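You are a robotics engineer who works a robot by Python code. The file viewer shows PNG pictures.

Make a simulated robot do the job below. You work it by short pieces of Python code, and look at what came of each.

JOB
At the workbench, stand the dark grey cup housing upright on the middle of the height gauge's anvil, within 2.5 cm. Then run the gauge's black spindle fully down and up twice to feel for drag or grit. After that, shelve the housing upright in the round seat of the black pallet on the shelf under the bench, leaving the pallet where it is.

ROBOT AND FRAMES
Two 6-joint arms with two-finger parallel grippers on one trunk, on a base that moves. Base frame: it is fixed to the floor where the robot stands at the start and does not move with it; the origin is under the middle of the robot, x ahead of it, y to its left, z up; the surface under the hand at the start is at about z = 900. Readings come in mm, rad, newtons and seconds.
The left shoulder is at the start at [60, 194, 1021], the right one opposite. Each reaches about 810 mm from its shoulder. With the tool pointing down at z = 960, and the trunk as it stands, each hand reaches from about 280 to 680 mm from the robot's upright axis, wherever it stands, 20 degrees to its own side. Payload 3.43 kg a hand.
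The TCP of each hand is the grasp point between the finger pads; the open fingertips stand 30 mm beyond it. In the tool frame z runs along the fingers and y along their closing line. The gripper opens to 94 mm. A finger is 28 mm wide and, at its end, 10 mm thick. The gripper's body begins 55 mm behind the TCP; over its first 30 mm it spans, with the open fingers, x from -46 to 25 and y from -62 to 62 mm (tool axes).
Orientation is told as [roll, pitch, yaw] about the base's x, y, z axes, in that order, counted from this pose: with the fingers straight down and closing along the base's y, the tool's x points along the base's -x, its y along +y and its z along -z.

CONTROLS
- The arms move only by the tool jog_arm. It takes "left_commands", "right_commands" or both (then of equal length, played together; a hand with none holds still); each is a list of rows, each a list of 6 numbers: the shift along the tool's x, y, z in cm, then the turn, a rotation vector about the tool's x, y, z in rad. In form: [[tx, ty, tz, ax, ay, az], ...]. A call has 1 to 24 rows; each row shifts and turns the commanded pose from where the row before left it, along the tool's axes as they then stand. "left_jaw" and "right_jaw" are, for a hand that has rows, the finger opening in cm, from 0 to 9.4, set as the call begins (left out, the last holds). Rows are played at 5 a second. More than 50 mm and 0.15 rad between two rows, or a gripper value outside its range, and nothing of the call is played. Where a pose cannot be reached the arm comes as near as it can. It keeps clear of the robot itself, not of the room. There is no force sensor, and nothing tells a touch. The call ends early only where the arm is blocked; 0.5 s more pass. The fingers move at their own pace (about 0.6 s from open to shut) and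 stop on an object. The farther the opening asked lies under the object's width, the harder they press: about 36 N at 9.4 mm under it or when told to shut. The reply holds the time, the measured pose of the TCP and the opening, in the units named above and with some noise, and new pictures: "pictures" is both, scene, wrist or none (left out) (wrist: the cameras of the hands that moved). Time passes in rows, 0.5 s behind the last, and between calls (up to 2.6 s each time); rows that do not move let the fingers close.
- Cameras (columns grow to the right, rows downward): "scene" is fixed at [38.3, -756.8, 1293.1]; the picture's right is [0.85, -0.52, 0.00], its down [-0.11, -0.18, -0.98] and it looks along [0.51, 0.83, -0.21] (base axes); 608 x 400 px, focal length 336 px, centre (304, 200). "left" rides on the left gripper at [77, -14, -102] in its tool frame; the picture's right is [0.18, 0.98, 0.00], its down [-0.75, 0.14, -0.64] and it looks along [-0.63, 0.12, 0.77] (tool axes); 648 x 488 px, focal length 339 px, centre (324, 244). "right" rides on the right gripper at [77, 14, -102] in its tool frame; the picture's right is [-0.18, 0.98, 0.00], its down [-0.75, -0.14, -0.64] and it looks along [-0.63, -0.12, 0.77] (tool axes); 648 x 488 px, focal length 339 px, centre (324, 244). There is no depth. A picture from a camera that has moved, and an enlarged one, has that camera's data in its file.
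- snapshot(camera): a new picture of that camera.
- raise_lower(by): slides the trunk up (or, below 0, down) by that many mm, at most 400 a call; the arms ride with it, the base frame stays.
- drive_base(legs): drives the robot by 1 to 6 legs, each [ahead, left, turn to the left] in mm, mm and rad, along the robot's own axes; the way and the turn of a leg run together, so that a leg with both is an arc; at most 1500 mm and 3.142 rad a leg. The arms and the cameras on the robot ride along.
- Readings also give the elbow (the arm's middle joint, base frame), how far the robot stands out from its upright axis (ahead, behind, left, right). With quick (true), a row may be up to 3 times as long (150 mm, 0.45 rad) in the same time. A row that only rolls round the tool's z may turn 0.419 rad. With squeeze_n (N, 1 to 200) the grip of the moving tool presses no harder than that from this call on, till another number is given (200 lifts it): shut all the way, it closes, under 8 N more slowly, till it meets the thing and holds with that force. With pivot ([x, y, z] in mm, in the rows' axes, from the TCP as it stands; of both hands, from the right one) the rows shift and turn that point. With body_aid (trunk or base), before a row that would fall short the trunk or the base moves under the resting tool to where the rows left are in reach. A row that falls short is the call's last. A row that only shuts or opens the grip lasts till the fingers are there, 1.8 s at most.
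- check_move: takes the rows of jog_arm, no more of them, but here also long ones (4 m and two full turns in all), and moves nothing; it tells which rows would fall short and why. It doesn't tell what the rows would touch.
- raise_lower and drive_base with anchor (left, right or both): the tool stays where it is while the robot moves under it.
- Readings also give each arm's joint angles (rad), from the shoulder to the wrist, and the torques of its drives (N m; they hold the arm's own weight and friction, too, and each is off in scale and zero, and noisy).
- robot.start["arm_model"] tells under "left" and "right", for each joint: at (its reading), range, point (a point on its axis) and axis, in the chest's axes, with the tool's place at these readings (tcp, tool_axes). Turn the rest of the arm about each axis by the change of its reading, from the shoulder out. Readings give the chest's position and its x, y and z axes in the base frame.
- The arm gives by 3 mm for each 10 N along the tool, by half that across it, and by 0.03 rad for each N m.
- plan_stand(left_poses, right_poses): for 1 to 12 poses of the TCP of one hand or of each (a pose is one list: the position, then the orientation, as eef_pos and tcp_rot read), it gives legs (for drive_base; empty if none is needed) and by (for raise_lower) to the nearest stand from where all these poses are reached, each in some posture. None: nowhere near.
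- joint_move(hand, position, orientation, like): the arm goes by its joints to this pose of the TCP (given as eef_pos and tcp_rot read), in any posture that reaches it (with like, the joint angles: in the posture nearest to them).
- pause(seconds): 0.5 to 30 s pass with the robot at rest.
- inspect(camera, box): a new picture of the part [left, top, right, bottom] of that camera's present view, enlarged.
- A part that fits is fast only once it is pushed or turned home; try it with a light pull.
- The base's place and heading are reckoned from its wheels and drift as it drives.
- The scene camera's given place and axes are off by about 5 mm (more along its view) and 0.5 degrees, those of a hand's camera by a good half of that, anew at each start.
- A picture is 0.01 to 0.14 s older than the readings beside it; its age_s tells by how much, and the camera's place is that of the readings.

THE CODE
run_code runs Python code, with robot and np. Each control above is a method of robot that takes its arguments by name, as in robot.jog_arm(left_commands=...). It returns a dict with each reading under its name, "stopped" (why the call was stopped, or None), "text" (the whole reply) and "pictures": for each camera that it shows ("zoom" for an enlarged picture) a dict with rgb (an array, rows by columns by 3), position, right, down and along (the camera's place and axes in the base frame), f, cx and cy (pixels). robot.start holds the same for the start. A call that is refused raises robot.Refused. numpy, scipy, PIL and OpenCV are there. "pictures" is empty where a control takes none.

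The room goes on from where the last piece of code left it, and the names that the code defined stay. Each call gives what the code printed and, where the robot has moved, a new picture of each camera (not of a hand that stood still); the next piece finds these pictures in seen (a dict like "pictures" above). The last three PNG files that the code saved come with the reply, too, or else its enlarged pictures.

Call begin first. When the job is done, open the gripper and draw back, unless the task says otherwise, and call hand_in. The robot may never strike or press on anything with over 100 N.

Request:
begin()

```text
The code runs in /workdir/runs/start0.
clock: 0.0
left_eef_pos: [469.0, 350.7, 1000.0]
left_tcp_rot: [-0.001, 0.001, -0.001]
left_gripper_width: 94.1
left_joint angles: [0.204, 0.346, 0.0, 1.567, -0.372, 1.182, -0.07]
left_joint torques: [-4.25, -14.3, 0.43, -6.47, -0.11, 0.08, -0.05]
left_elbow: [198.5, 319.7, 1280.7]
right_eef_pos: [443.4, -87.6, 999.4]
right_tcp_rot: [-0.001, 0.0, 0.0]
right_gripper_width: 93.9
right_joint angles: [-0.401, 0.443, 0.0, 1.754, -0.36, 1.114, 0.59]
right_joint torques: [-4.51, -8.41, 0.33, -4.72, 0.0, 0.09, 0.02]
right_elbow: [216.9, -223.7, 1298.4]
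trunk travel left (down, up): [-450.0, 140.0]
robot x, y, heading: [0.3, 0.9, -0.002]
stands out: [515.0, 303.0, 414.0, 355.0]
chest position: [0.6, 1.0, 1020.5]
chest axes: [[1.0, 0.0, 0.0], [0.0, 1.0, 0.0], [0.0, 0.0, 1.0]]
at 0 s; pictures: scene, right, left
```

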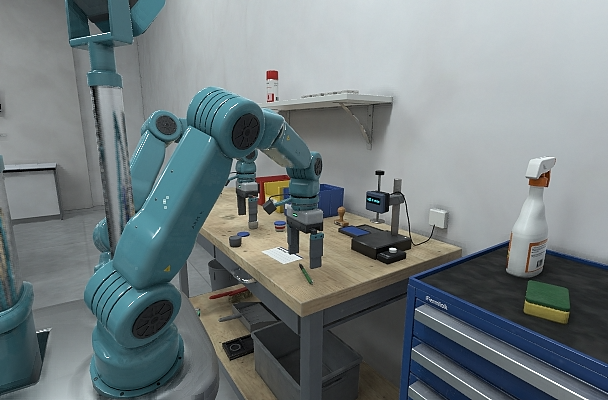

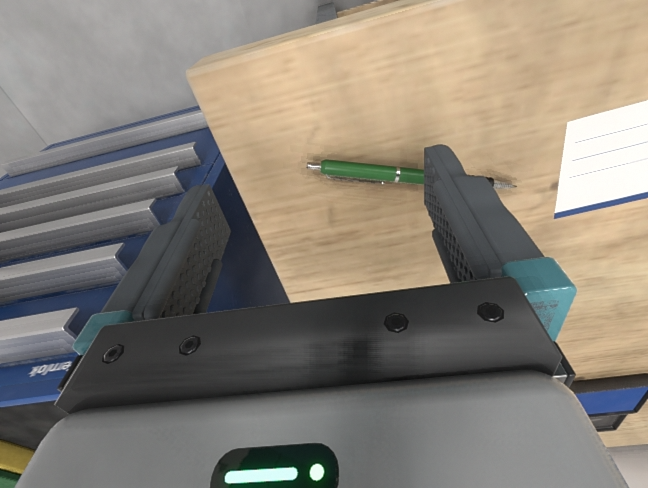

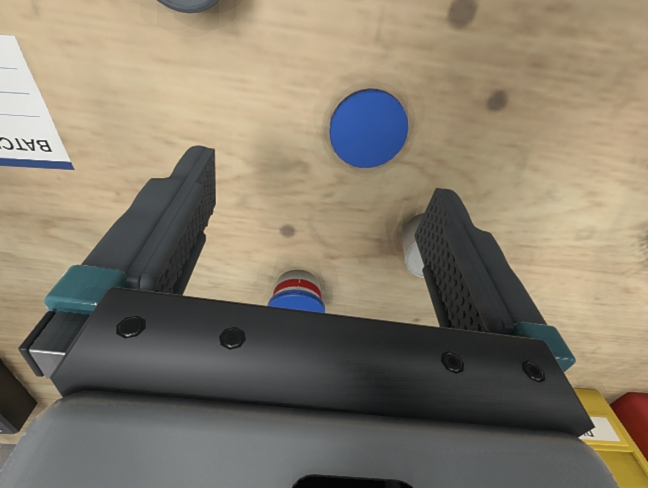

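```python
print(robot.start.keys())
print(robot.start['arm_model'])
for k,v in robot.start['pictures'].items():
    print(k,{a:b for a,b in v.items() if a!='rgb'})
r1=robot.inspect(camera='scene',box=[330,160,450,280])
r2=robot.inspect(camera='scene',box=[200,160,340,280])
r3=robot.inspect(camera='scene',box=[180,270,340,400])
print(r1['text'])
```

```text
dict_keys(['stopped', 'text', 'clock', 'left_eef_pos', 'left_tcp_rot', 'left_gripper_width', 'left_joint angles', 'left_joint torques', 'left_elbow', 'right_eef_pos', 'right_tcp_rot', 'right_gripper_width', 'right_joint angles', 'right_joint torques', 'right_elbow', 'trunk travel left (down, up)', 'robot x, y, heading', 'stands out', 'chest position', 'chest axes', 'pictures', 'arm_model'])
{'left': {'at': [0.20438, 0.34505, 0.0, 1.56678, -0.37141, 1.18106, -0.07034], 'range': [[-2.25147, 2.25147], [-1.46608, 2.05949], [0.0, 0.0], [0.03491, 2.56563], [-2.86234, 2.86234], [-2.00713, 2.00713], [-3.00197, 3.00197]], 'point': [[60.0, 140.8, -146.8], [60.0, 194.4, 0.0], [91.6, 231.4, 82.2], [197.8, 319.9, 260.7], [292.3, 339.3, 256.7], [468.9, 351.8, 184.0], [468.9, 351.8, 114.0]], 'axis': [[0.0, 0.3429, 0.9394], [-0.203, 0.9198, -0.3357], [0.0, 0.0, 0.0], [-0.203, 0.9198, -0.3357], [-0.9228, -0.065, 0.3799], [-0.0702, 0.9975, 0.0], [0.0, 0.0, 1.0]], 'slides': [False, False, False, False, False, False, False], 'tcp': [468.9, 351.8, -21.0], 'tool_axes': [[-1.0, 0.0, 0.0], [0.0, 1.0, 0.0], [0.0, 0.0, -1.0]]}, 'right': {'at': [-0.40212, 0.44331, 0.0, 1.75336, -0.35919, 1.11369, 0.58922], 'range': [[-2.25147, 2.25147], [-1.46608, 2.05949], [0.0, 0.0], [0.03491, 2.56563], [-2.86234, 2.86234], [-2.00713, 2.00713], [-3.00197, 3.00197]], 'point': [[60.0, -140.8, -146.8], [60.0, -194.4, 0.0], [97.7, -208.9, 86.6], [214.8, -226.1, 278.8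], [300.9, -183.4, 268.5], [443.6, -87.9, 184.0], [443.6, -87.9, 114.0]], 'axis': [[0.0, 0.3429, -0.9394], [-0.3913, 0.8644, 0.3156], [0.0, 0.0, 0.0], [-0.3913, 0.8644, 0.3156], [0.7458, 0.4988, -0.4415], [-0.5558, 0.8313, 0.0002], [-0.0002, 0.0001, -1.0]], 'slides': [False, False, False, False, False, False, False], 'tcp': [443.5, -87.9, -21.0], 'tool_axes': [[-1.0, -0.0002, 0.0002], [-0.0002, 1.0, 0.0001], [-0.0002, 0.0001, -1.0]]}}
scene {'position': array([  38.3, -756.8, 1293.1]), 'right': array([ 0.8521, -0.5233,  0.    ]), 'down': array([-0.1096, -0.1785, -0.9778]), 'along': array([ 0.5117,  0.8332, -0.2095]), 'f': 335.9, 'cx': 304.0, 'cy': 200.0, 'age_s': 0.089}
right {'position': array([ 366. ,  -74. , 1100.5]), 'right': array([ 1.841e-01,  9.829e-01, -1.000e-04]), 'down': array([ 0.7533, -0.1411,  0.6424]), 'along': array([ 0.6315, -0.1183, -0.7664]), 'f': 339.1, 'cx': 324.0, 'cy': 244.0, 'age_s': 0.104}
left {'position': array([ 390.7,  338.7, 1100.2]), 'right': array([-0.1841,  0.9829,  0.0018]), 'down': array([0.753 , 0.1398, 0.6429]), 'along': array([ 0.6317,  0.1196, -0.7659]), 'f': 339.1, 'cx': 324.0, 'cy': 244.0, 'age_s': 0.088}
3.33 times; it has an f, cx and cy of its own
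at 0 s; pictures: 002_zoom.png, 003_zoom.png, 004_zoom.png
```

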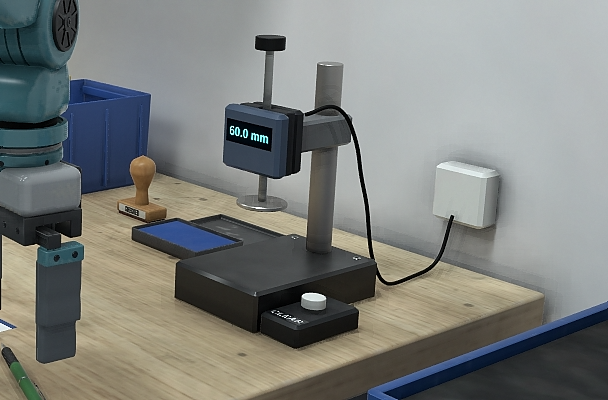

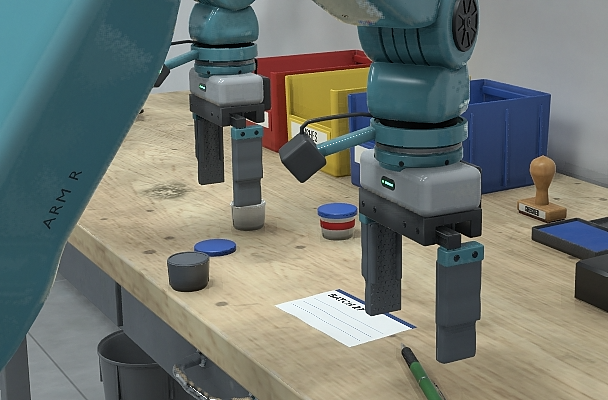

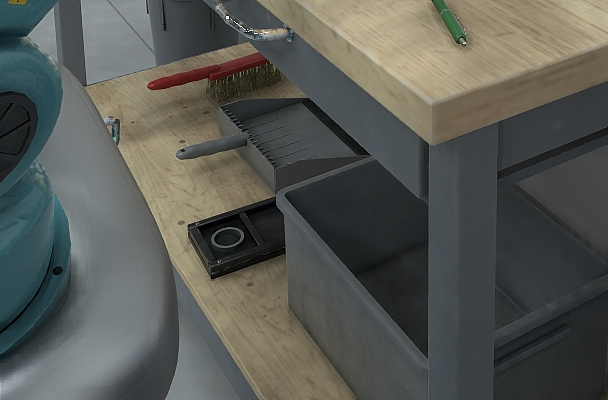

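```python
from scipy.spatial.transform import Rotation as Rot
from PIL import Image
import cv2
np.set_printoptions(precision=3,suppress=True)
def ray(p,u,v):
    d=np.array(p['along'])+np.array(p['right'])*(u-p['cx'])/p['f']+np.array(p['down'])*(v-p['cy'])/p['f']
    return np.array(p['position'],float), d/np.linalg.norm(d)
def onz(p,u,v,z):
    o,d=ray(p,u,v); return o+d*(z-o[2])/d[2]
def proj(p,X):
    q=np.array(X,float)-p['position']
    w=q@p['along']
    return np.array([p['cx']+p['f']*(q@p['right'])/w, p['cy']+p['f']*(q@p['down'])/w])
def tri(*obs):
    A=np.zeros((3,3));b=np.zeros(3);rs=[]
    for p,u,v in obs:
        o,d=ray(p,u,v);M=np.eye(3)-np.outer(d,d);A+=M;b+=M@o;rs.append((o,M))
    X=np.linalg.solve(A,b)
    return X,[round(float(np.linalg.norm(M@(X-o))),1) for o,M in rs]
S0=robot.start['pictures']
z1=r1['pictures']['zoom'];z2=r2['pictures']['zoom'];z3=r3['pictures']['zoom']
print('blue lid',tri((z2,214,246),(S0['left'],369,128)))
print('pen end',tri((z3,464,44),(S0['right'],308,166)))
print('table corner',tri((z3,433,102),(S0['right'],188,71)))
print('paper corner',tri((z2,416,328),(S0['right'],555,217)))
print('cup',onz(z2,188,283,900))
for n,(u,v) in dict(a=(175,298),b=(258,332),c=(375,298),d=(545,297)).items(): print(n,onz(z1,u,v,900))
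a=robot.inspect(camera='scene',box=[215,220,275,260])
b=robot.inspect(camera='scene',box=[210,325,280,370])
c=robot.inspect(camera='scene',box=[345,165,420,265])
```

```text
blue lid (array([463.933, 376.974, 908.596]), [5.1, 5.1])
pen end (array([ 462.055, -102.309,  908.887]), [1.7, 1.7])
table corner (array([ 399.661, -155.43 ,  900.757]), [2.2, 2.2])
paper corner (array([535.943,  60.456, 905.517]), [3.0, 3.0])
cup [410.94  302.097 900.   ]
a [723.169  58.94  900.   ]
b [731.49  -49.675 900.   ]
c [892.512 -45.059 900.   ]
d [1039.036 -131.735  900.   ]
at 0 s; pictures: 005_zoom.png, 006_zoom.png, 007_zoom.png
```

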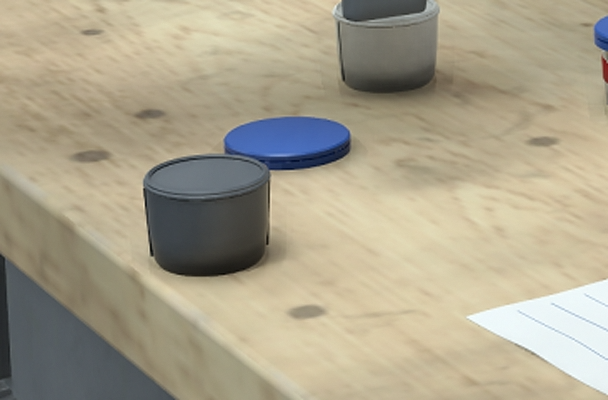

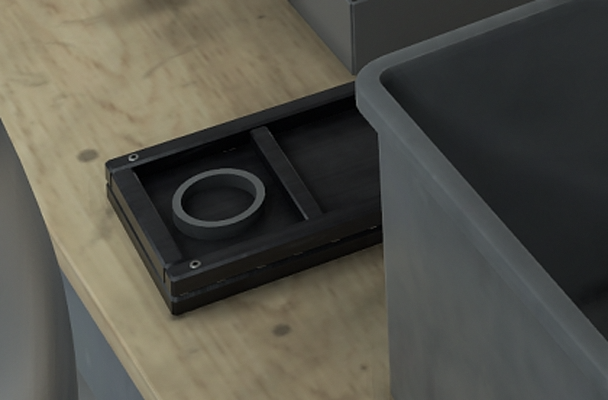

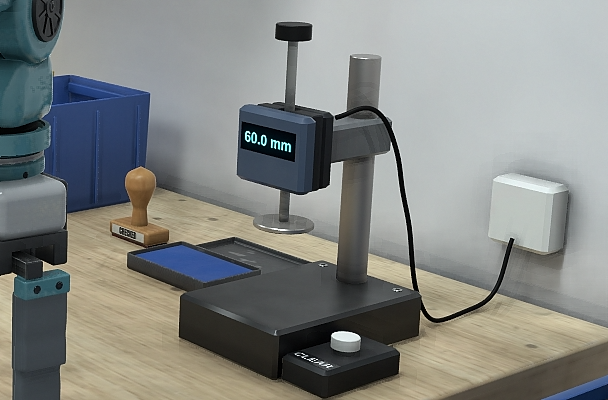

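```python
R0=np.diag([-1.,1,-1])
def rpy2R(r): return Rot.from_euler('xyz',r).as_matrix()@R0
def R2rpy(R): return Rot.from_matrix(R@R0.T).as_euler('xyz')
st=dict(robot.start)
def upd(r):
    global st
    for k,v in r.items():
        if k!='pictures': st[k]=v
    if r.get('stopped'): print('STOPPED:',r['stopped'])
    return r
def pose(h): return np.array(st[h+'_eef_pos'],float), rpy2R(st[h+'_tcp_rot'])
def mkrows(p0,Ra,p1,Rb,step=30,astep=0.12,n=None):
    p1=np.array(p1,float)
    rv=Rot.from_matrix(Ra.T@Rb).as_rotvec()
    if n is None: n=max(1,int(np.ceil(np.linalg.norm(p1-p0)/step)),int(np.ceil(np.linalg.norm(rv)/astep)))
    rows=[];R=Ra.copy()
    for i in range(n):
        t=R.T@((p1-p0)/n)/10
        rows.append([*map(float,t),*map(float,rv/n)])
        R=R@Rot.from_rotvec(rv/n).as_matrix()
    return rows
def show(h):
    print(h,'pos',np.array(st[h+'_eef_pos']),'rpy',np.array(st[h+'_tcp_rot']),'w',st[h+'_gripper_width'],'q',np.array(st[h+'_joint angles']),'tau',np.array(st[h+'_joint torques']),'elbow',st[h+'_elbow'],'chest',st['chest position'])
def go(h,p=None,R=None,jaw=None,step=30,astep=0.12,pics='none',quiet=False,**kw):
    p0,Ra=pose(h)
    if p is None: p=p0
    if R is None: R=Ra
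    R=np.array(R,float)
    if R.shape==(3,): R=rpy2R(R)
    rows=mkrows(p0,Ra,p,R,step,astep)
    while rows:
        a={h+'_commands':rows[:24],'pictures':pics if len(rows)<=24 else 'none'}
        if jaw is not None: a[h+'_jaw']=jaw
        r=upd(robot.jog_arm(**a,**kw)); rows=rows[24:]
        if r.get('stopped'): break
    if not quiet: show(h)
    return r
def chk(h,p,R=None):
    p0,Ra=pose(h)
    if R is None: R=Ra
    R=np.array(R,float)
    if R.shape==(3,): R=rpy2R(R)
    rows=mkrows(p0,Ra,p,R,45,0.14)
    if len(rows)>24: rows=mkrows(p0,Ra,p,R,n=24)
    r=robot.check_move(**{h+'_commands':rows}); print(r['text']); return r
def snap(c): return robot.snapshot(camera=c)['pictures'][c]
def zoom(c,box): return robot.inspect(camera=c,box=[int(x) for x in box])['pictures']['zoom']
r=go('left',[410,302,1040],[0,0,0])
print(r['text'])
r=go('right',[443,-88,1080],[0,0,0])
```

```text
left pos [ 408.6  302.  1039.1] rpy [ 0.001 -0.001 -0.001] w 94.1 q [ 0.072  0.124  0.     1.806 -0.377  1.21   0.063] tau [-2.64 -9.33  0.17 -6.56  0.01  0.17 -0.11] elbow [134.6, 304.7, 1311.5] chest [0.4, 1.0, 1020.5]
clock: 1.1
left_eef_pos: [408.6, 302.0, 1039.1]
left_tcp_rot: [0.001, -0.001, -0.001]
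left_gripper_width: 94.1
left_joint angles: [0.072, 0.124, 0.0, 1.806, -0.377, 1.21, 0.063]
left_joint torques: [-2.64, -9.33, 0.17, -6.56, 0.01, 0.17, -0.11]
left_elbow: [134.6, 304.7, 1311.5]
right_eef_pos: [443.0, -87.7, 999.5]
right_tcp_rot: [-0.001, 0.0, 0.0]
right_gripper_width: 93.9
right_joint angles: [-0.401, 0.443, 0.0, 1.752, -0.36, 1.114, 0.59]
right_joint torques: [-4.52, -8.81, 0.26, -4.25, -0.03, -0.08, 0.05]
right_elbow: [216.9, -223.7, 1298.4]
left joints allow a turn about the tool's z of: [2.967, -2.793]
trunk travel left (down, up): [-450.0, 140.0]
robot x, y, heading: [0.4, 0.9, -0.002]
stands out: [494.0, 303.0, 366.0, 355.0]
chest position: [0.4, 1.0, 1020.5]
chest axes: [[1.0, 0.0, 0.0003], [0.0, 1.0, 0.0001], [-0.0003, -0.0001, 1.0]]
right pos [ 442.7  -86.  1081.4] rpy [-0.001  0.     0.   ] w 93.9 q [-0.463  0.387  0.     1.553 -0.318  1.372  0.553] tau [-4.97 -7.58  0.3  -5.03  0.04  0.13  0.04] elbow [198.6, -226.3, 1309.1] chest [0.8, 1.2, 1020.5]
at 2 s; pictures: scene, right, left
```

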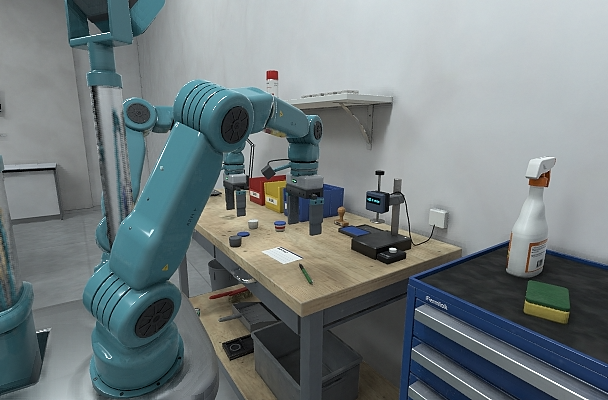

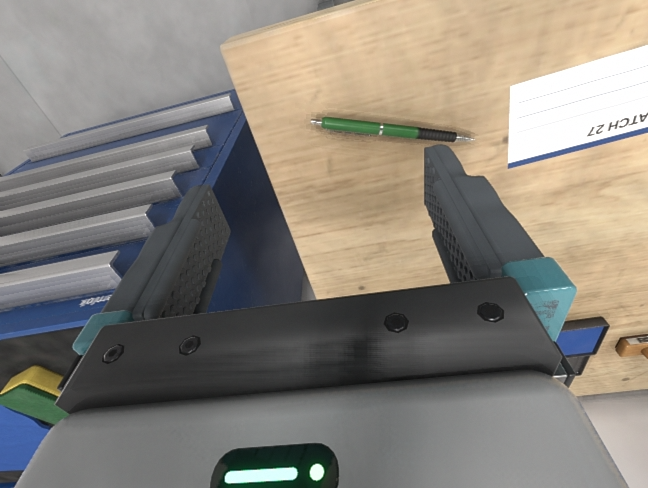

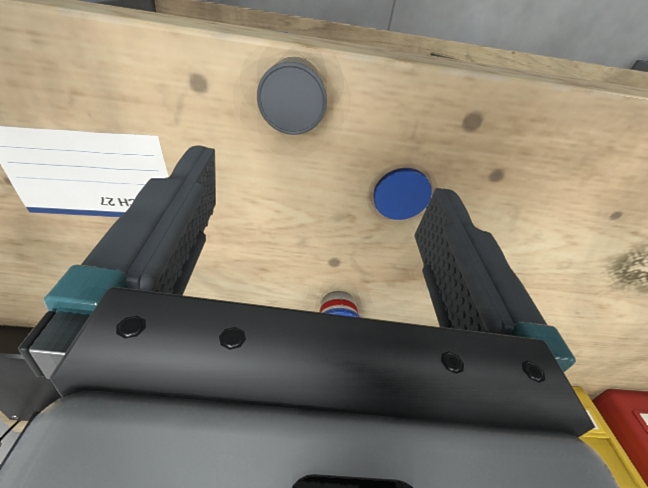

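```python
L1=seen['left'];R1=seen['right'];SC=seen['scene']
zl=zoom('left',[232,45,352,145])
za=a['pictures']['zoom']
print('top',tri((za,207,176),(L1,292,98)))
print('lid',tri((S0['left'],369,128),(L1,402,193)))
print('knot',tri((S0['left'],497,100),(L1,496,175)),tri((S0['left'],462,12),(L1,472,121)),tri((S0['left'],288,231),(L1,334,262)))
print('table corner',tri((S0['right'],188,71),(R1,222,45)))
print('edge',[onz(L1,u,v,900) for u,v in [(160,12),(400,58),(640,98)]])
```

```text
top (array([400.405, 280.944, 932.43 ]), [4.5, 4.5])
lid (array([461.896, 378.72 , 901.463]), [1.0, 1.0])
knot (array([432.208, 444.055, 903.952]), [0.8, 0.8]) (array([397.969, 408.794, 899.163]), [0.7, 0.7]) (array([553.953, 340.987, 893.774]), [0.7, 0.7])
table corner (array([ 398.356, -156.783,  895.067]), [0.2, 0.2])
edge [array([372.101, 198.935, 900.   ]), array([369.327, 344.841, 900.   ]), array([362.654, 512.19 , 900.   ])]
at 2 s; pictures: 011_zoom.png
```

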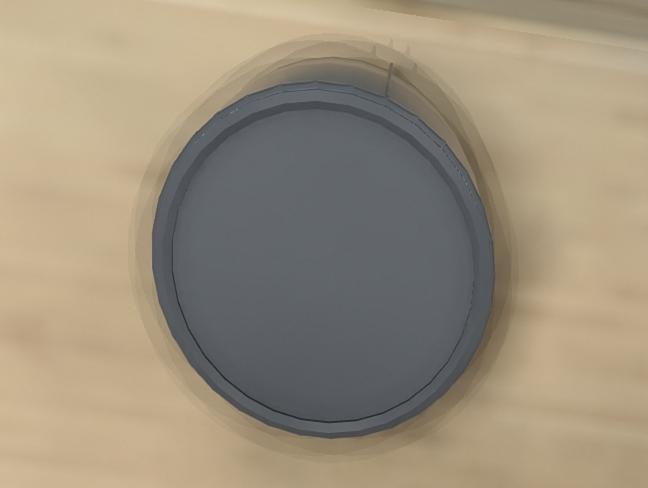

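```python
zc=c['pictures']['zoom'];zb=b['pictures']['zoom']
_=chk('right',[580,-40,1130],[0,-0.85,0.15])
r=go('right',[580,-40,1130],[0,-0.85,0.15])
```

```text
every row is in reach
right pos [ 580.7  -43.1 1128.9] rpy [ 0.001 -0.853  0.151] w 93.9 q [-0.503  0.393  0.     1.651 -0.972  0.592  0.888] tau [-4.37 -8.9   0.18 -5.21 -0.5  -0.47  0.07] elbow [197.1, -219.3, 1308.9] chest [0.5, 1.1, 1020.5]
at 4 s; pictures: scene, right
```

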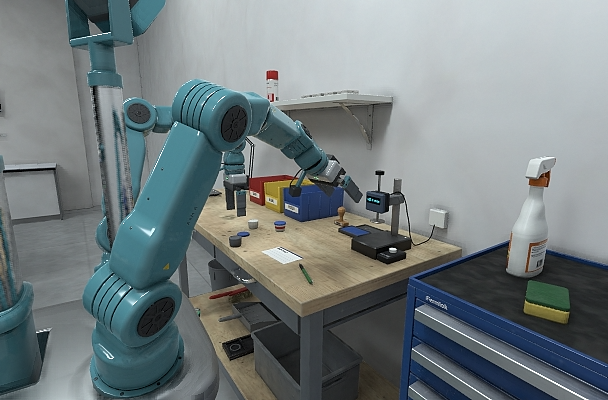

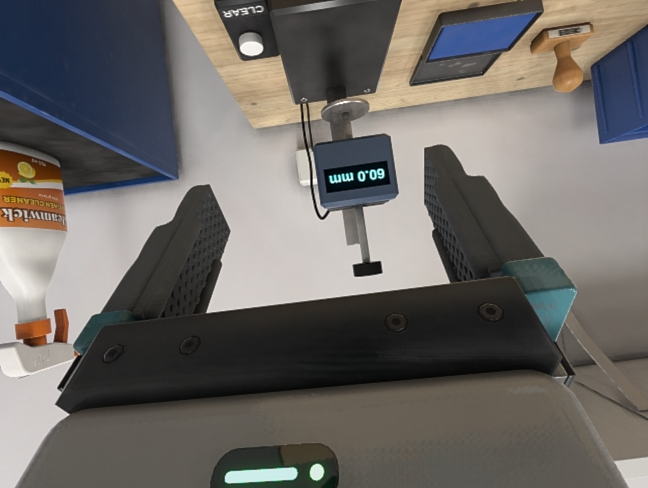

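```python
G1=seen['right']
g1=zoom('right',[200,0,500,290])
r=go('right',[600,60,1090],[0,-0.70,-0.15])
G2=snap('right')
g2=zoom('right',[150,20,500,310])
```

```text
right pos [ 599.1   62.1 1091.4] rpy [ 0.003 -0.694 -0.159] w 93.9 q [-0.688  0.822  0.     1.134 -0.899  1.044  1.136] tau [ -5.46 -12.58   0.07  -5.23  -0.69  -0.25   0.06] elbow [261.8, -107.8, 1256.9] chest [0.4, 0.5, 1020.5]
at 6 s; pictures: scene, right, 015_zoom.png, 018_zoom.png
```

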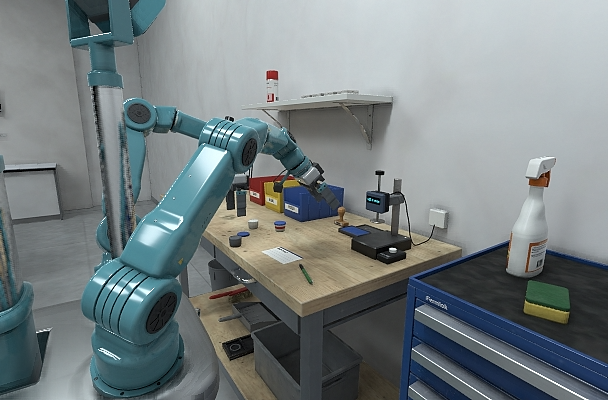

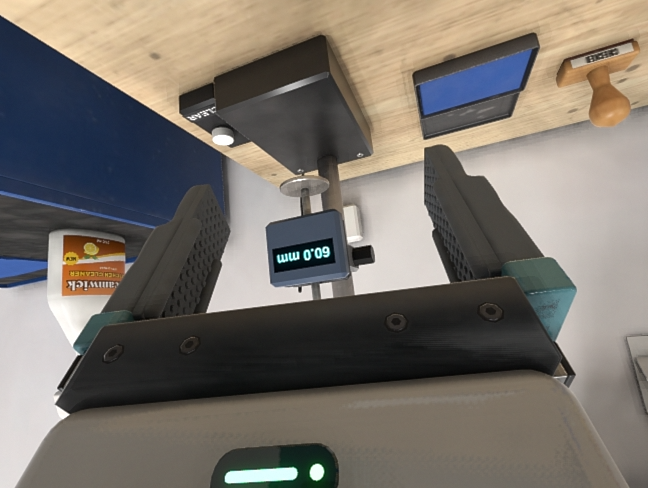

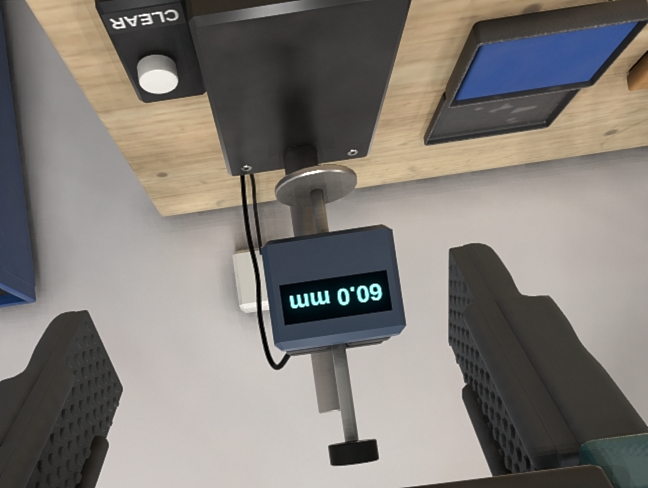

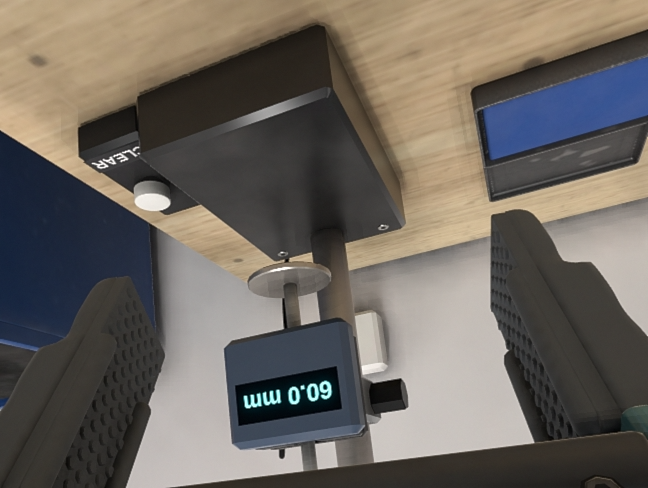

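```python
print('foot',tri((g1,316,186),(g2,290,280),(zc,283,222)),tri((g1,316,186),(g2,290,280)))
print('knob',tri((g1,354,452),(zc,293,31)))
print('screwR',tri((g1,246,168),(g2,283,254),(zc,397,290)),tri((g1,246,168),(g2,283,254)))
print('screwL',tri((g1,353,152),(g2,383,228),(zc,323,264)),tri((g1,353,152),(g2,383,228)))
print('btn',tri((g1,157,78),(g2,152,202),(zc,346,337)),tri((g1,157,78),(g2,152,202)))
print('anvil FR',tri((g1,194,24),(g2,142,157),(zc,276,333)),tri((g1,194,24),(g2,142,157)))
print('anvil FL',tri((g2,329,93),(zc,182,295)))
print('anvil FL bottom',tri((g2,322,25),(zc,179,338)))
print('disp TR',tri((g1,284,325),(g2,240,425),(zc,295,161)))
print('disp c1',tri((g1,279,286),(g2,236,385),(zc,295,161)))
print('disp c2',tri((g1,284,325),(g2,240,425),(zc,296,134)))
print('disp c3',tri((g1,391,310),(g2,342,408),(zc,242,124)))
print('disp c4',tri((g1,386,270),(g2,337,367),(zc,242,149)))
print('col top',tri((g1,328,411),(zc,365,57)))
print('table back corner',tri((g1,163,216),(z1,545,293)))
```

```text
foot (array([ 775.079,   -0.308, 1003.78 ]), [1.1, 1.2, 2.1]) (array([ 772.583,   -0.019, 1003.663]), [0.1, 0.1])
knob (array([ 778.411,    0.646, 1157.407]), [0.6, 0.6])
screwR (array([872.895, -35.21 , 941.956]), [0.6, 0.4, 0.2]) (array([870.221, -34.746, 943.133]), [0.0, 0.0])
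screwL (array([868.888,  44.727, 942.731]), [1.2, 0.6, 1.1]) (array([864.334,  44.699, 944.276]), [0.2, 0.2])
btn (array([766.727, -81.023, 935.664]), [1.3, 0.4, 1.1]) (array([764.258, -80.138, 936.631]), [0.5, 0.5])
anvil FR (array([719.569, -55.607, 940.316]), [0.9, 1.3, 0.9]) (array([717.025, -54.73 , 941.737]), [0.8, 0.8])
anvil FL (array([715.242,  48.522, 940.582]), [1.0, 1.0])
anvil FL bottom (array([714.794,  49.82 , 903.736]), [0.6, 0.6])
disp TR (array([ 754.749,  -31.999, 1077.064]), [6.4, 6.3, 12.6])
disp c1 (array([ 755.195,  -30.808, 1062.582]), [0.9, 1.1, 1.4])
disp c2 (array([ 755.085,  -30.882, 1083.824]), [0.8, 0.6, 1.1])
disp c3 (array([ 752.379,   26.179, 1083.325]), [0.8, 0.5, 0.5])
disp c4 (array([ 753.253,   26.436, 1062.237]), [1.3, 0.8, 0.8])
col top (array([ 856.568,   -1.618, 1131.047]), [0.8, 0.8])
table back corner (array([1052.796, -122.661,  898.56 ]), [0.1, 0.1])
at 6 s; pictures: none, as the robot has not moved
```

```python
for z in (350,400,450,500,550):
    print(z,'ring',onz(zb,219,197,z+15),np.linalg.norm(onz(zb,173,203,z+15)-onz(zb,265,190,z+15)),'edge',onz(z3,85,88,z),onz(z3,262,398,z))
def onx(p,u,v,x):
    o,d=ray(p,u,v); return o+d*(x-o[0])/d[0]
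print('top thickness',onx(z3,433,145,399))
print('apron',onx(z3,425,200,420),onx(z3,425,200,410))
print('handle',onx(z3,250,32,370))
print('knob dia',np.linalg.norm(onx(g1,329,455,777)-onx(g1,379,450,777)),onx(g1,354,441,777-13),onx(g1,354,465,777-13), onx(zc,276,30,777),onx(zc,311,30,777))
print('foot',onx(g1,275,190,775),onx(g1,357,179,775))
print('disp',onx(g1,266,241,753),onx(g1,274,347,753),onx(g1,405,330,753),onx(g1,392,228,753))
for u,v in [(152,260),(494,270),(325,82),(330,437)]: print(onz(zl,u,v,932))
s=zoom('scene',[180,240,330,400])
```

```text
350 ring [459.042 497.663 365.   ] 45.021062338796334 edge [ 394.097 1067.003  350.   ] [396.974 218.826 350.   ]
400 ring [436.375 430.081 415.   ] 42.59561991132106 edge [375.234 970.312 400.   ] [377.959 167.102 400.   ]
450 ring [413.708 362.499 465.   ] 40.170177483845826 edge [356.371 873.62  450.   ] [358.943 115.377 450.   ]
500 ring [391.041 294.916 515.   ] 37.74473505637046 edge [337.508 776.928 500.   ] [339.927  63.653 500.   ]
550 ring [368.374 227.334 565.   ] 35.319292628895205 edge [318.644 680.236 550.   ] [320.911  11.928 550.   ]
top thickness [ 399.    -160.368  869.018]
apron [ 420.    -112.995  788.512] [ 410.    -129.862  801.731]
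handle [370.    136.011 846.311]
knob dia 28.754468545611335 [ 764.      -0.833 1150.033] [ 764.      -2.729 1162.992] [ 777.      18.043 1156.904] [ 777.     -19.61  1161.078]
foot [ 775.     -23.319 1002.09 ] [ 775.      24.383 1001.783]
disp [ 753.     -33.672 1037.875] [ 753.     -37.39  1094.479] [ 753.      33.025 1094.984] [ 753.      34.192 1039.73 ]
[399.882 261.682 932.   ]
[393.466 302.309 932.   ]
[376.928 279.731 932.   ]
[417.662 285.473 932.   ]
at 6 s; pictures: 020_zoom.png
```

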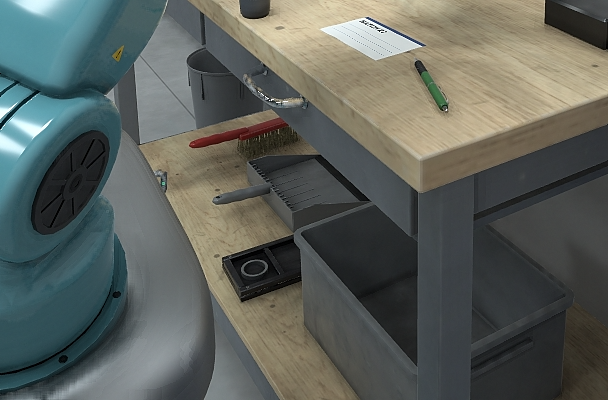

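```python
from scipy.optimize import least_squares
AM=robot.start['arm_model']
def fk(h,q,allp=False):
    m=AM[h];R=np.eye(3);t=np.zeros(3);pts=[]
    for i in range(7):
        pts.append(R@np.array(m['point'][i])+t)
        if i==2: continue
        a=np.array(m['axis'][i]);a=a/np.linalg.norm(a);p=np.array(m['point'][i])
        Ri=Rot.from_rotvec(a*(q[i]-m['at'][i])).as_matrix()
        t=R@(p-Ri@p)+t;R=R@Ri
    P=R@np.array(m['tcp'])+t;Rt=R@np.array(m['tool_axes']).T
    return (P,Rt,pts) if allp else (P,Rt)
def chest(): return np.array(st['chest position'],float),np.array(st['chest axes'],float).T
IDX=[0,1,3,4,5,6]
def ik(h,p,R,seed=None,ch=None,n=14):
    c0,Rc=ch if ch is not None else chest()
    pl=Rc.T@(np.array(p,float)-c0);Rl=Rc.T@R
    rg=np.array(AM[h]['range'])[IDX]
    def full(x):
        q=np.zeros(7);q[IDX]=x;return q
    def f(x):
        P,Rt=fk(h,full(x));return np.r_[(P-pl)/200,Rot.from_matrix(Rt.T@Rl).as_rotvec()]
    rng=np.random.default_rng(0);sols=[]
    seeds=[np.clip(np.array(seed)[IDX],rg[:,0]+1e-3,rg[:,1]-1e-3)] if seed is not None else [rng.uniform(rg[:,0],rg[:,1]) for _ in range(n)]
    for s in seeds:
        o=least_squares(f,s,bounds=(rg[:,0],rg[:,1]),max_nfev=60)
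        if o.cost<1e-6 and not any(np.abs(full(o.x)-q).max()<0.02 for q in sols): sols.append(full(o.x))
    return sols
def side(th,yaw,top=True):
    th=np.radians(th);yaw=np.radians(yaw)
    z=np.array([np.cos(th)*np.cos(yaw),np.cos(th)*np.sin(yaw),-np.sin(th)])
    x=np.array([np.sin(th)*np.cos(yaw),np.sin(th)*np.sin(yaw),np.cos(th)])*(1 if top else -1)
    return np.c_[x,np.cross(z,x),z]
P,Rt=fk('right',st['right_joint angles']);print(P+chest()[0],R2rpy(Rt))
for nm,p,R in [('pick60',[390,270,929],side(25,60)),('pick75',[393,268,929],side(25,75)),('pick45',[387,272,929],side(25,45)),('pick30',[385,275,929],side(25,30)),('mid',[560,100,1020],side(25,25)),('pre',[660,0,975],side(25,2)),('place',[768,0,970],side(25,2)),('knob',[766,0,1160],side(15,2))]:
    print(nm)
    for q in ik('right',p,R): print('   ',q,fk('right',q,True)[2][3]+chest()[0])
```

```text
[ 600.527   62.367 1089.576] [ 0.002 -0.696 -0.157]
pick60
    [-0.874  0.939  0.     1.999 -0.055 -0.638  2.924] [ 238.605  -48.651 1243.762]
pick75
    [-0.747  0.939  0.     1.928  2.464  0.568  0.115] [ 264.138  -71.315 1235.356]
pick45
    [-1.013  0.971  0.     1.987  0.464 -0.739  2.725] [ 210.177  -20.379 1244.461]
    [-1.013  0.971  0.     1.987 -2.677  0.739 -0.417] [ 210.132  -20.358 1244.474]
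pick30
    [-1.135  1.033  0.     1.886 -2.219  0.839 -0.577] [ 183.415    8.724 1236.167]
    [-1.135  1.033  0.     1.887  0.922 -0.839  2.565] [ 183.448    8.713 1236.159]
mid
    [-0.611  0.673  0.     1.912 -2.501  0.517 -0.756] [ 245.416 -150.134 1278.477]
    [-0.611  0.673  0.     1.912  0.64  -0.517  2.386] [ 245.436 -150.158 1278.467]
pre
    [-0.431  0.855  0.     1.666  0.888 -0.672  2.24 ] [ 299.623 -153.289 1229.834]
    [-0.431  0.855  0.     1.666 -2.254  0.672 -0.902] [ 299.61  -153.267 1229.845]
place
    [-0.347  1.139  0.     1.041  1.268 -0.451  1.726] [ 346.256 -131.741 1151.341]
    [-0.347  1.139  0.     1.04  -1.873  0.451 -1.417] [ 346.253 -131.729 1151.342]
knob
    [-0.445  0.961  0.     0.865  1.64  -0.487  1.269] [ 314.269 -133.013 1206.352]
    [-0.445  0.961  0.     0.865 -1.501  0.487 -1.873] [ 314.271 -133.013 1206.349]
at 6 s; pictures: none, as the robot has not moved
```

```python
r=go('left',[330,330,1040],[0,0,0])
L2=snap('left')
uv=proj(L2,[397,282,925]);print(uv)
zl2=zoom('left',[uv[0]-60,uv[1]-45,uv[0]+60,uv[1]+45])
r=go('left',[380,540,1120],[0,0,0.3],step=40)
r=go('right',[560,40,1130],step=40)
rows=[[0,0,0,0,0,-np.pi/10]]*10
print(robot.check_move(right_commands=rows)['text'])
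r=upd(robot.jog_arm(right_commands=rows,pictures='none'));show('right')
```

```text
left pos [ 331.2  329.1 1040. ] rpy [-0.001  0.001 -0.001] w 94.1 q [ 0.182 -0.115  0.     2.033 -0.374  1.182 -0.045] tau [-2.42 -6.85  0.33 -6.53 -0.1   0.19  0.03] elbow [57.7, 305.0, 1322.7] chest [0.9, 0.9, 1021.4]
[243.638 196.352]
left pos [ 379.4  538.4 1120.3] rpy [-0.004 -0.004  0.298] w 94.1 q [ 0.604  0.293  0.     1.005 -0.284  1.634 -0.354] tau [ -3.78 -16.56   0.13  -6.33  -0.19   0.     0.03] elbow [162.0, 362.5, 1271.2] chest [0.1, 0.3, 1021.4]
right pos [ 562.1   38.8 1131.3] rpy [ 0.002 -0.697 -0.153] w 93.9 q [-0.728  0.646  0.     1.292 -0.89   1.079  1.145] tau [-5.09 -9.97  0.38 -5.28 -0.52 -0.14  0.01] elbow [224.9, -136.0, 1288.1] chest [-0.7, 0.9, 1021.7]
every row is in reach
right pos [ 561.8   39.4 1129.5] rpy [0.004 0.693 2.996] w 93.9 q [-0.726  0.653  0.     1.286 -0.89   1.082 -2.005] tau [ -5.1  -10.6    0.1   -5.    -0.58  -0.28  -0.01] elbow [227.6, -136.7, 1287.8] chest [1.5, -0.2, 1020.0]
at 12 s; pictures: scene, right, left, 023_zoom.png
```

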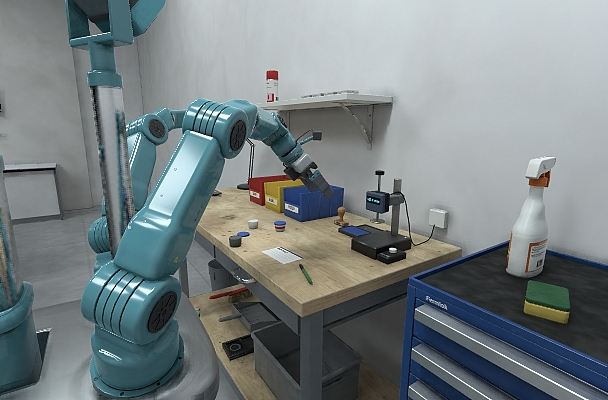

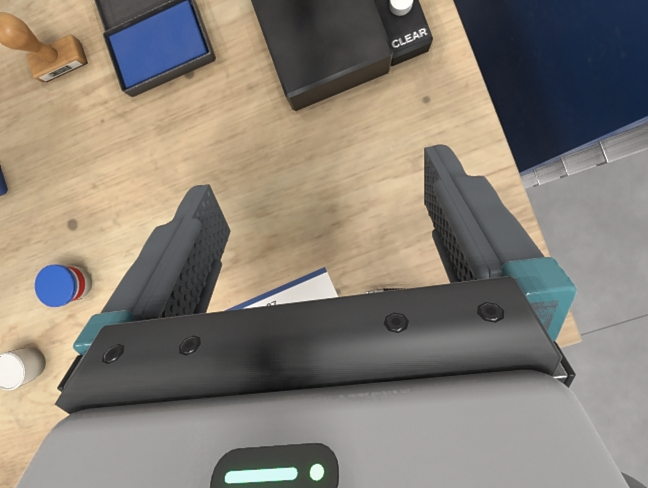

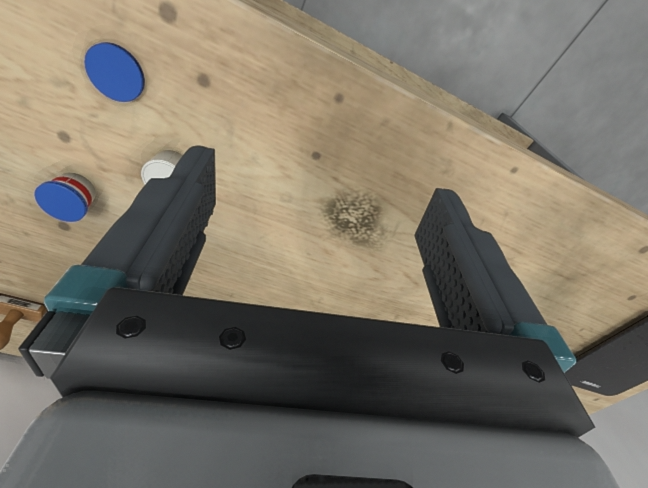

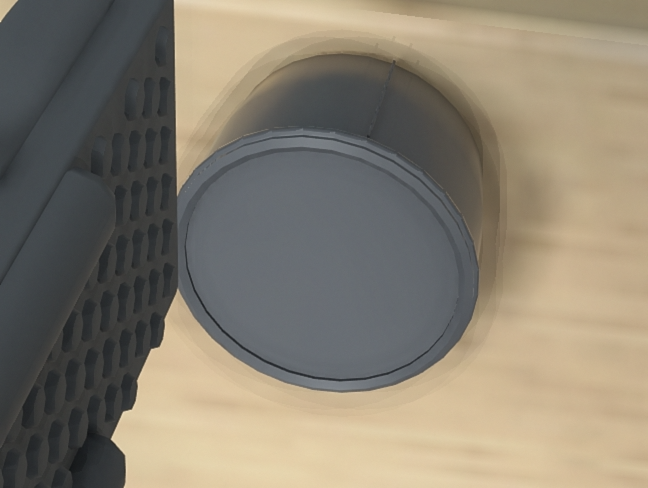

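```python
def fitcirc(obs,x0):
    def f(x):
        out=[]
        for p,pts in obs:
            for u,v in pts:
                X=onz(p,u,v,x[2]);out.append(np.hypot(X[0]-x[0],X[1]-x[1])-x[3])
        return out
    o=least_squares(f,x0);return o.x,np.abs(o.fun).max()
def fitcirc_z(p,pts,z):
    X=np.array([onz(p,u,v,z)[:2] for u,v in pts])
    o=least_squares(lambda x:np.hypot(X[:,0]-x[0],X[:,1]-x[1])-x[2],[*X.mean(0),20]);return o.x,np.abs(o.fun).max()
p1=[(152,260),(494,270),(325,82),(330,437),(200,134),(450,150),(205,385),(450,388)]
p2=[(178,200),(300,128),(400,152),(479,275),(340,392),(230,358),(440,356)]
print(fitcirc([(zl,p1),(zl2,p2)],[397,282,932,20]))
print('seam bottom',tri((zl,392,63),(zl2,394,61)),'seam top',tri((zl,388,96),(zl2,368,137)))
print(fitcirc_z(za,[(143,183),(270,170),(207,154),(207,199)],931),fitcirc_z(za,[(152,252),(268,245),(210,275),(175,271),(250,267)],900))
Rg=side(25,38)
_=chk('right',[400,170,1060],Rg)
```

```text
(array([399.154, 281.948, 926.976,  21.166]), np.float64(0.7476806748477607))
seam bottom (array([379.826, 286.545, 901.719]), [0.0, 0.0]) seam top (array([378.271, 286.88 , 926.418]), [0.0, 0.0])
(array([407.322, 287.949,  22.765]), np.float64(1.5719698100282997)) (array([410.739, 296.576,  20.276]), np.float64(1.1702283110887741))
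every row is in reach
at 12 s; pictures: scene
```

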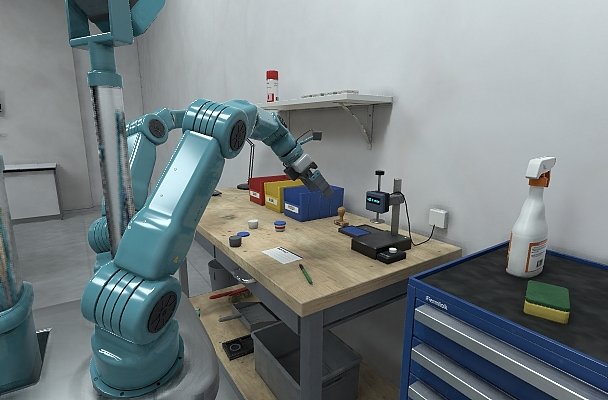

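```python
r=go('right',[430,170,1060],Rg)
r=go('right',[372,261,1000],Rg)
```

```text
right pos [ 429.6  170.1 1061.7] rpy [-0.004  1.142 -2.489] w 93.9 q [-0.897  0.517  0.     2.112 -2.414  0.511 -0.75 ] tau [-2.84 -8.58  0.27 -4.98 -0.46  0.63  0.06] elbow [175.3, -147.7, 1315.9] chest [1.4, -0.5, 1020.0]
right pos [ 424.2  177.7 1054. ] rpy [-0.005  1.142 -2.489] w 93.9 q [-0.92   0.543  0.     2.11  -2.407  0.538 -0.735] tau [-2.96 -8.64  0.28 -4.91 -0.47  0.65  0.04] elbow [179.0, -137.2, 1312.3] chest [1.3, -0.6, 1020.0]
at 15 s; pictures: scene, right
```

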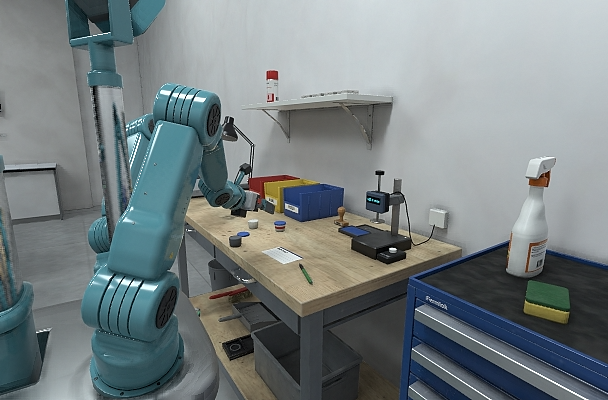

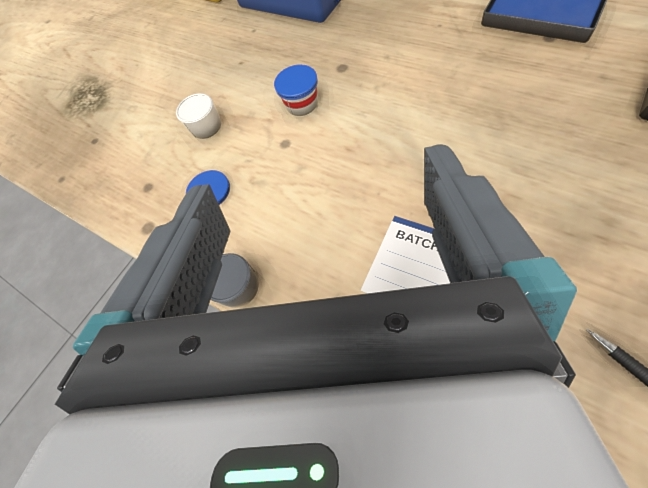

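```python
print(r['text'])
_=chk('right',[372,261,1000],Rg)
```

```text
clock: 14.9
left_eef_pos: [379.6, 537.8, 1119.8]
left_tcp_rot: [0.002, -0.006, 0.306]
left_gripper_width: 94.1
left_joint angles: [0.602, 0.288, 0.0, 1.012, -0.286, 1.628, -0.346]
left_joint torques: [-3.69, -15.68, 0.02, -6.62, -0.01, 0.11, -0.05]
left_elbow: [162.0, 362.0, 1275.7]
right_eef_pos: [424.2, 177.7, 1054.0]
right_tcp_rot: [-0.005, 1.142, -2.489]
right_gripper_width: 93.9
right_joint angles: [-0.92, 0.543, 0.0, 2.11, -2.407, 0.538, -0.735]
right_joint torques: [-2.96, -8.64, 0.28, -4.91, -0.47, 0.65, 0.04]
right_elbow: [179.0, -137.2, 1312.3]
right hand out of reach, approached as far as the arm can: row 1 (row 1: the arm would meet the robot's body; short by 12.0 mm and 0.0 rad)
right joints allow a turn about the tool's z of: [3.665, -2.269]
trunk travel left (down, up): [-450.0, 140.0]
robot x, y, heading: [0.3, 0.9, -0.002]
stands out: [485.0, 303.0, 602.0, 355.0]
chest position: [1.3, -0.6, 1020.0]
chest axes: [[1.0, 0.0, 0.0001], [0.0, 1.0, 0.0003], [-0.0001, -0.0003, 1.0]]
right hand would fall short: row 1, 2, 3 (row 1: the arm would meet the robot's body; short by 37.0 mm and 0.0 rad; no clear posture reaches the last pose from here; it does with the base -141.0 mm ahead and 141.0 to the left; with body_aid the robot looks for a place from which the rows are in reach)
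at 15 s; pictures: scene
```

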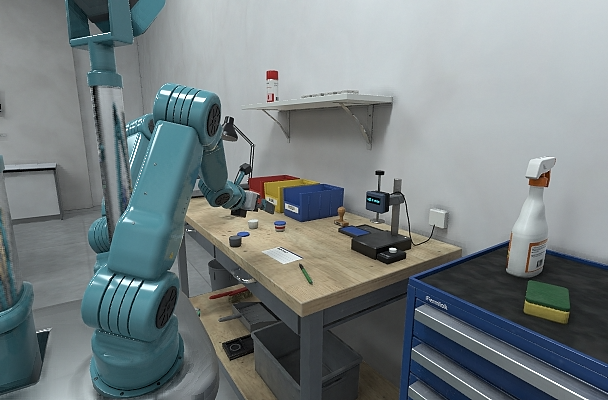

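```python
def go(h,p=None,R=None,jaw=None,step=30,astep=0.12,pics='none',quiet=False,**kw):
    p0,Ra=pose(h)
    if p is None: p=p0
    if R is None: R=Ra
    R=np.array(R,float)
    if R.shape==(3,): R=rpy2R(R)
    rows=mkrows(p0,Ra,p,R,step,astep)
    while rows:
        a={h+'_commands':rows[:24],'pictures':pics if len(rows)<=24 else 'none'}
        if jaw is not None: a[h+'_jaw']=jaw
        r=upd(robot.jog_arm(**a,**kw)); rows=rows[24:]
        bad=[l for l in r['text'].split('\n') if 'reach' in l or 'short' in l or 'block' in l]
        if r.get('stopped') or bad:
            show(h); raise RuntimeError(str(bad)+str(r.get('stopped')))
    if not quiet: show(h)
    return r
r=upd(robot.drive_base(legs=[[-150,160,0]]));print(r['text'])
_=chk('right',[372,261,1000],Rg)
_=chk('right',[390,275,928],Rg)
```

```text
clock: 18.3
left_eef_pos: [234.0, 696.6, 1121.2]
left_tcp_rot: [0.001, -0.005, 0.301]
left_gripper_width: 94.1
left_joint angles: [0.602, 0.29, 0.0, 1.009, -0.286, 1.63, -0.344]
left_joint torques: [-3.21, -16.04, 0.22, -6.17, -0.15, -0.08, -0.06]
left_elbow: [14.6, 521.3, 1273.5]
right_eef_pos: [275.6, 333.8, 1054.1]
right_tcp_rot: [-0.004, 1.141, -2.493]
right_gripper_width: 93.9
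right_joint angles: [-0.92, 0.541, 0.0, 2.114, -2.409, 0.536, -0.735]
right_joint torques: [-3.38, -8.47, 0.23, -4.52, -0.45, 0.7, 0.02]
right_elbow: [31.3, 19.2, 1311.4]
trunk travel left (down, up): [-450.0, 140.0]
robot x, y, heading: [-148.6, 162.6, -0.007]
stands out: [485.0, 305.0, 603.0, 356.0]
chest position: [-148.0, 157.6, 1020.9]
chest axes: [[1.0, -0.0048, 0.0], [0.0048, 1.0, 0.0], [0.0, 0.0, 1.0]]
right hand would fall short: row 3 (row 3: joint 4 at its end (1 is at the shoulder); short by 32.0 mm and 0.017 rad; another posture of the arm reaches the last pose; with body_aid the robot looks for a place from which the rows are in reach)
right hand would fall short: row 4, 5 (row 4: joint 4 at its end (1 is at the shoulder); short by 37.0 mm and 0.017 rad; another posture of the arm reaches the last pose; with body_aid the robot looks for a place from which the rows are in reach)
at 18 s; pictures: scene, right, left
```

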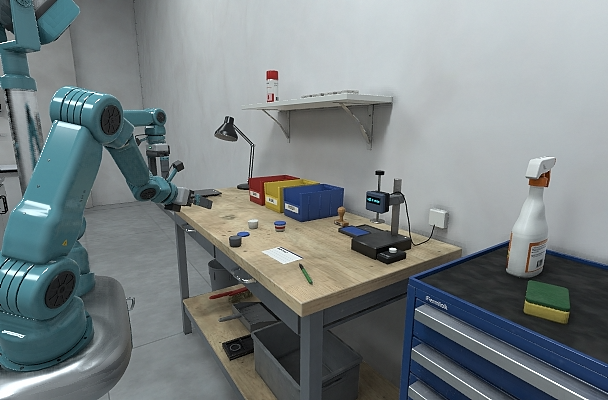

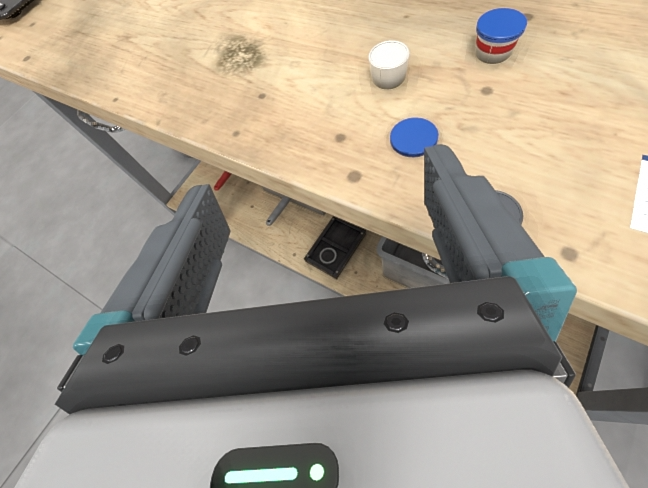

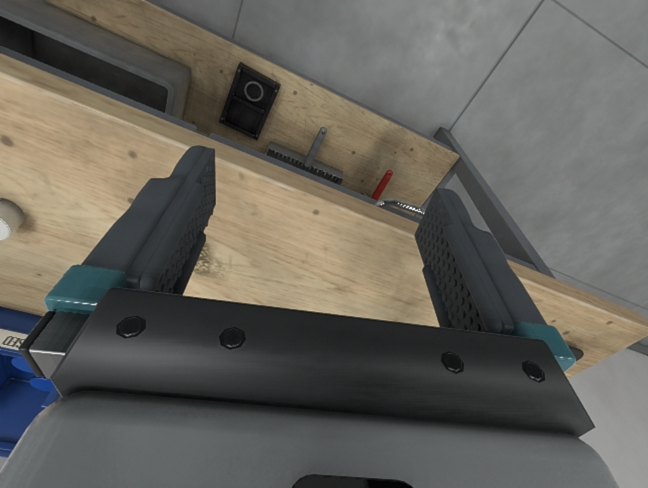

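```python
PL=seen['left'];PR=seen['right']
pl=zoom('left',[195,50,315,140]);pr=zoom('right',[275,200,395,290])
print('ring',tri((PL,254,92),(PR,328,256),(zb,219,197)))
for yw in (0,5,10,15,20):
    print(yw,ik('right',[388,279,928],side(25,yw),seed=st['right_joint angles']))
_=chk('right',[350,275,1010],side(25,8))
```

```text
ring (array([492.633, 619.013, 271.913]), [3.2, 8.4, 7.8])
0 [array([-0.797,  1.011,  0.   ,  1.796, -2.034,  0.987, -0.71 ])]
5 [array([-0.769,  0.982,  0.   ,  1.848, -2.151,  0.94 , -0.674])]
10 [array([-0.738,  0.955,  0.   ,  1.893, -2.275,  0.895, -0.638])]
15 [array([-0.703,  0.93 ,  0.   ,  1.93 , -2.406,  0.851, -0.6  ])]
20 [array([-0.666,  0.908,  0.   ,  1.958, -2.542,  0.806, -0.56 ])]
right hand would fall short: row 1, 2, 3, 4 (row 1: the arm would meet the robot's body; short by 23.0 mm and 0.105 rad; no clear posture reaches the last pose from here; it does with the base 71.0 mm ahead and 71.0 to the left; it does with the tool turned by [0.105, 0.017, 0.244] rad about the base axes; with body_aid the robot looks for a place from which the rows are in reach)
at 18 s; pictures: scene, 040_zoom.png, 041_zoom.png
```

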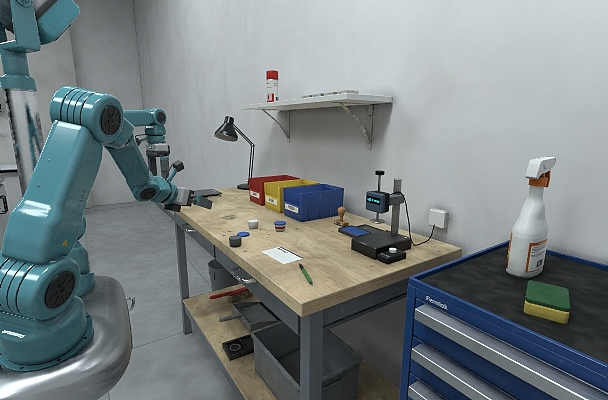

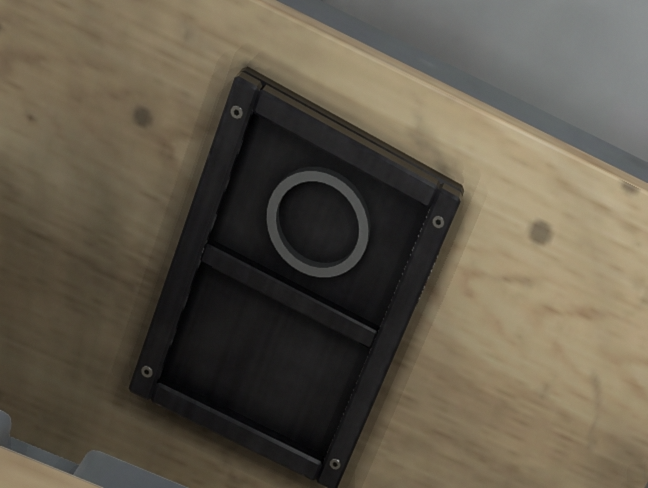

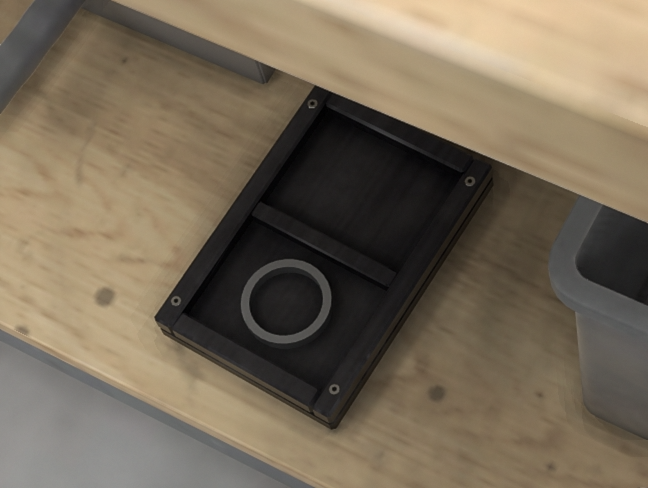

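```python
Rg=side(25,12)
p0,Ra=pose('right')
rows=mkrows(p0,Ra,[340,300,1045],Ra)+mkrows(np.array([340,300,1045.]),Ra,[360,274,1010],Rg)+mkrows(np.array([360,274,1010.]),Rg,[335,268,950],Rg)+mkrows(np.array([335,268,950.]),Rg,[388,280,928],Rg)
print(robot.check_move(right_commands=rows)['text'])
```

```text
right hand would fall short: row 7, 8, 9, 10, 11, 12 (row 7: the arm would meet the robot's body; short by 12.0 mm and 0.105 rad; the last pose is in reach with the trunk moved by -200.0 mm; with body_aid the robot looks for a place from which the rows are in reach)
at 18 s; pictures: scene
```

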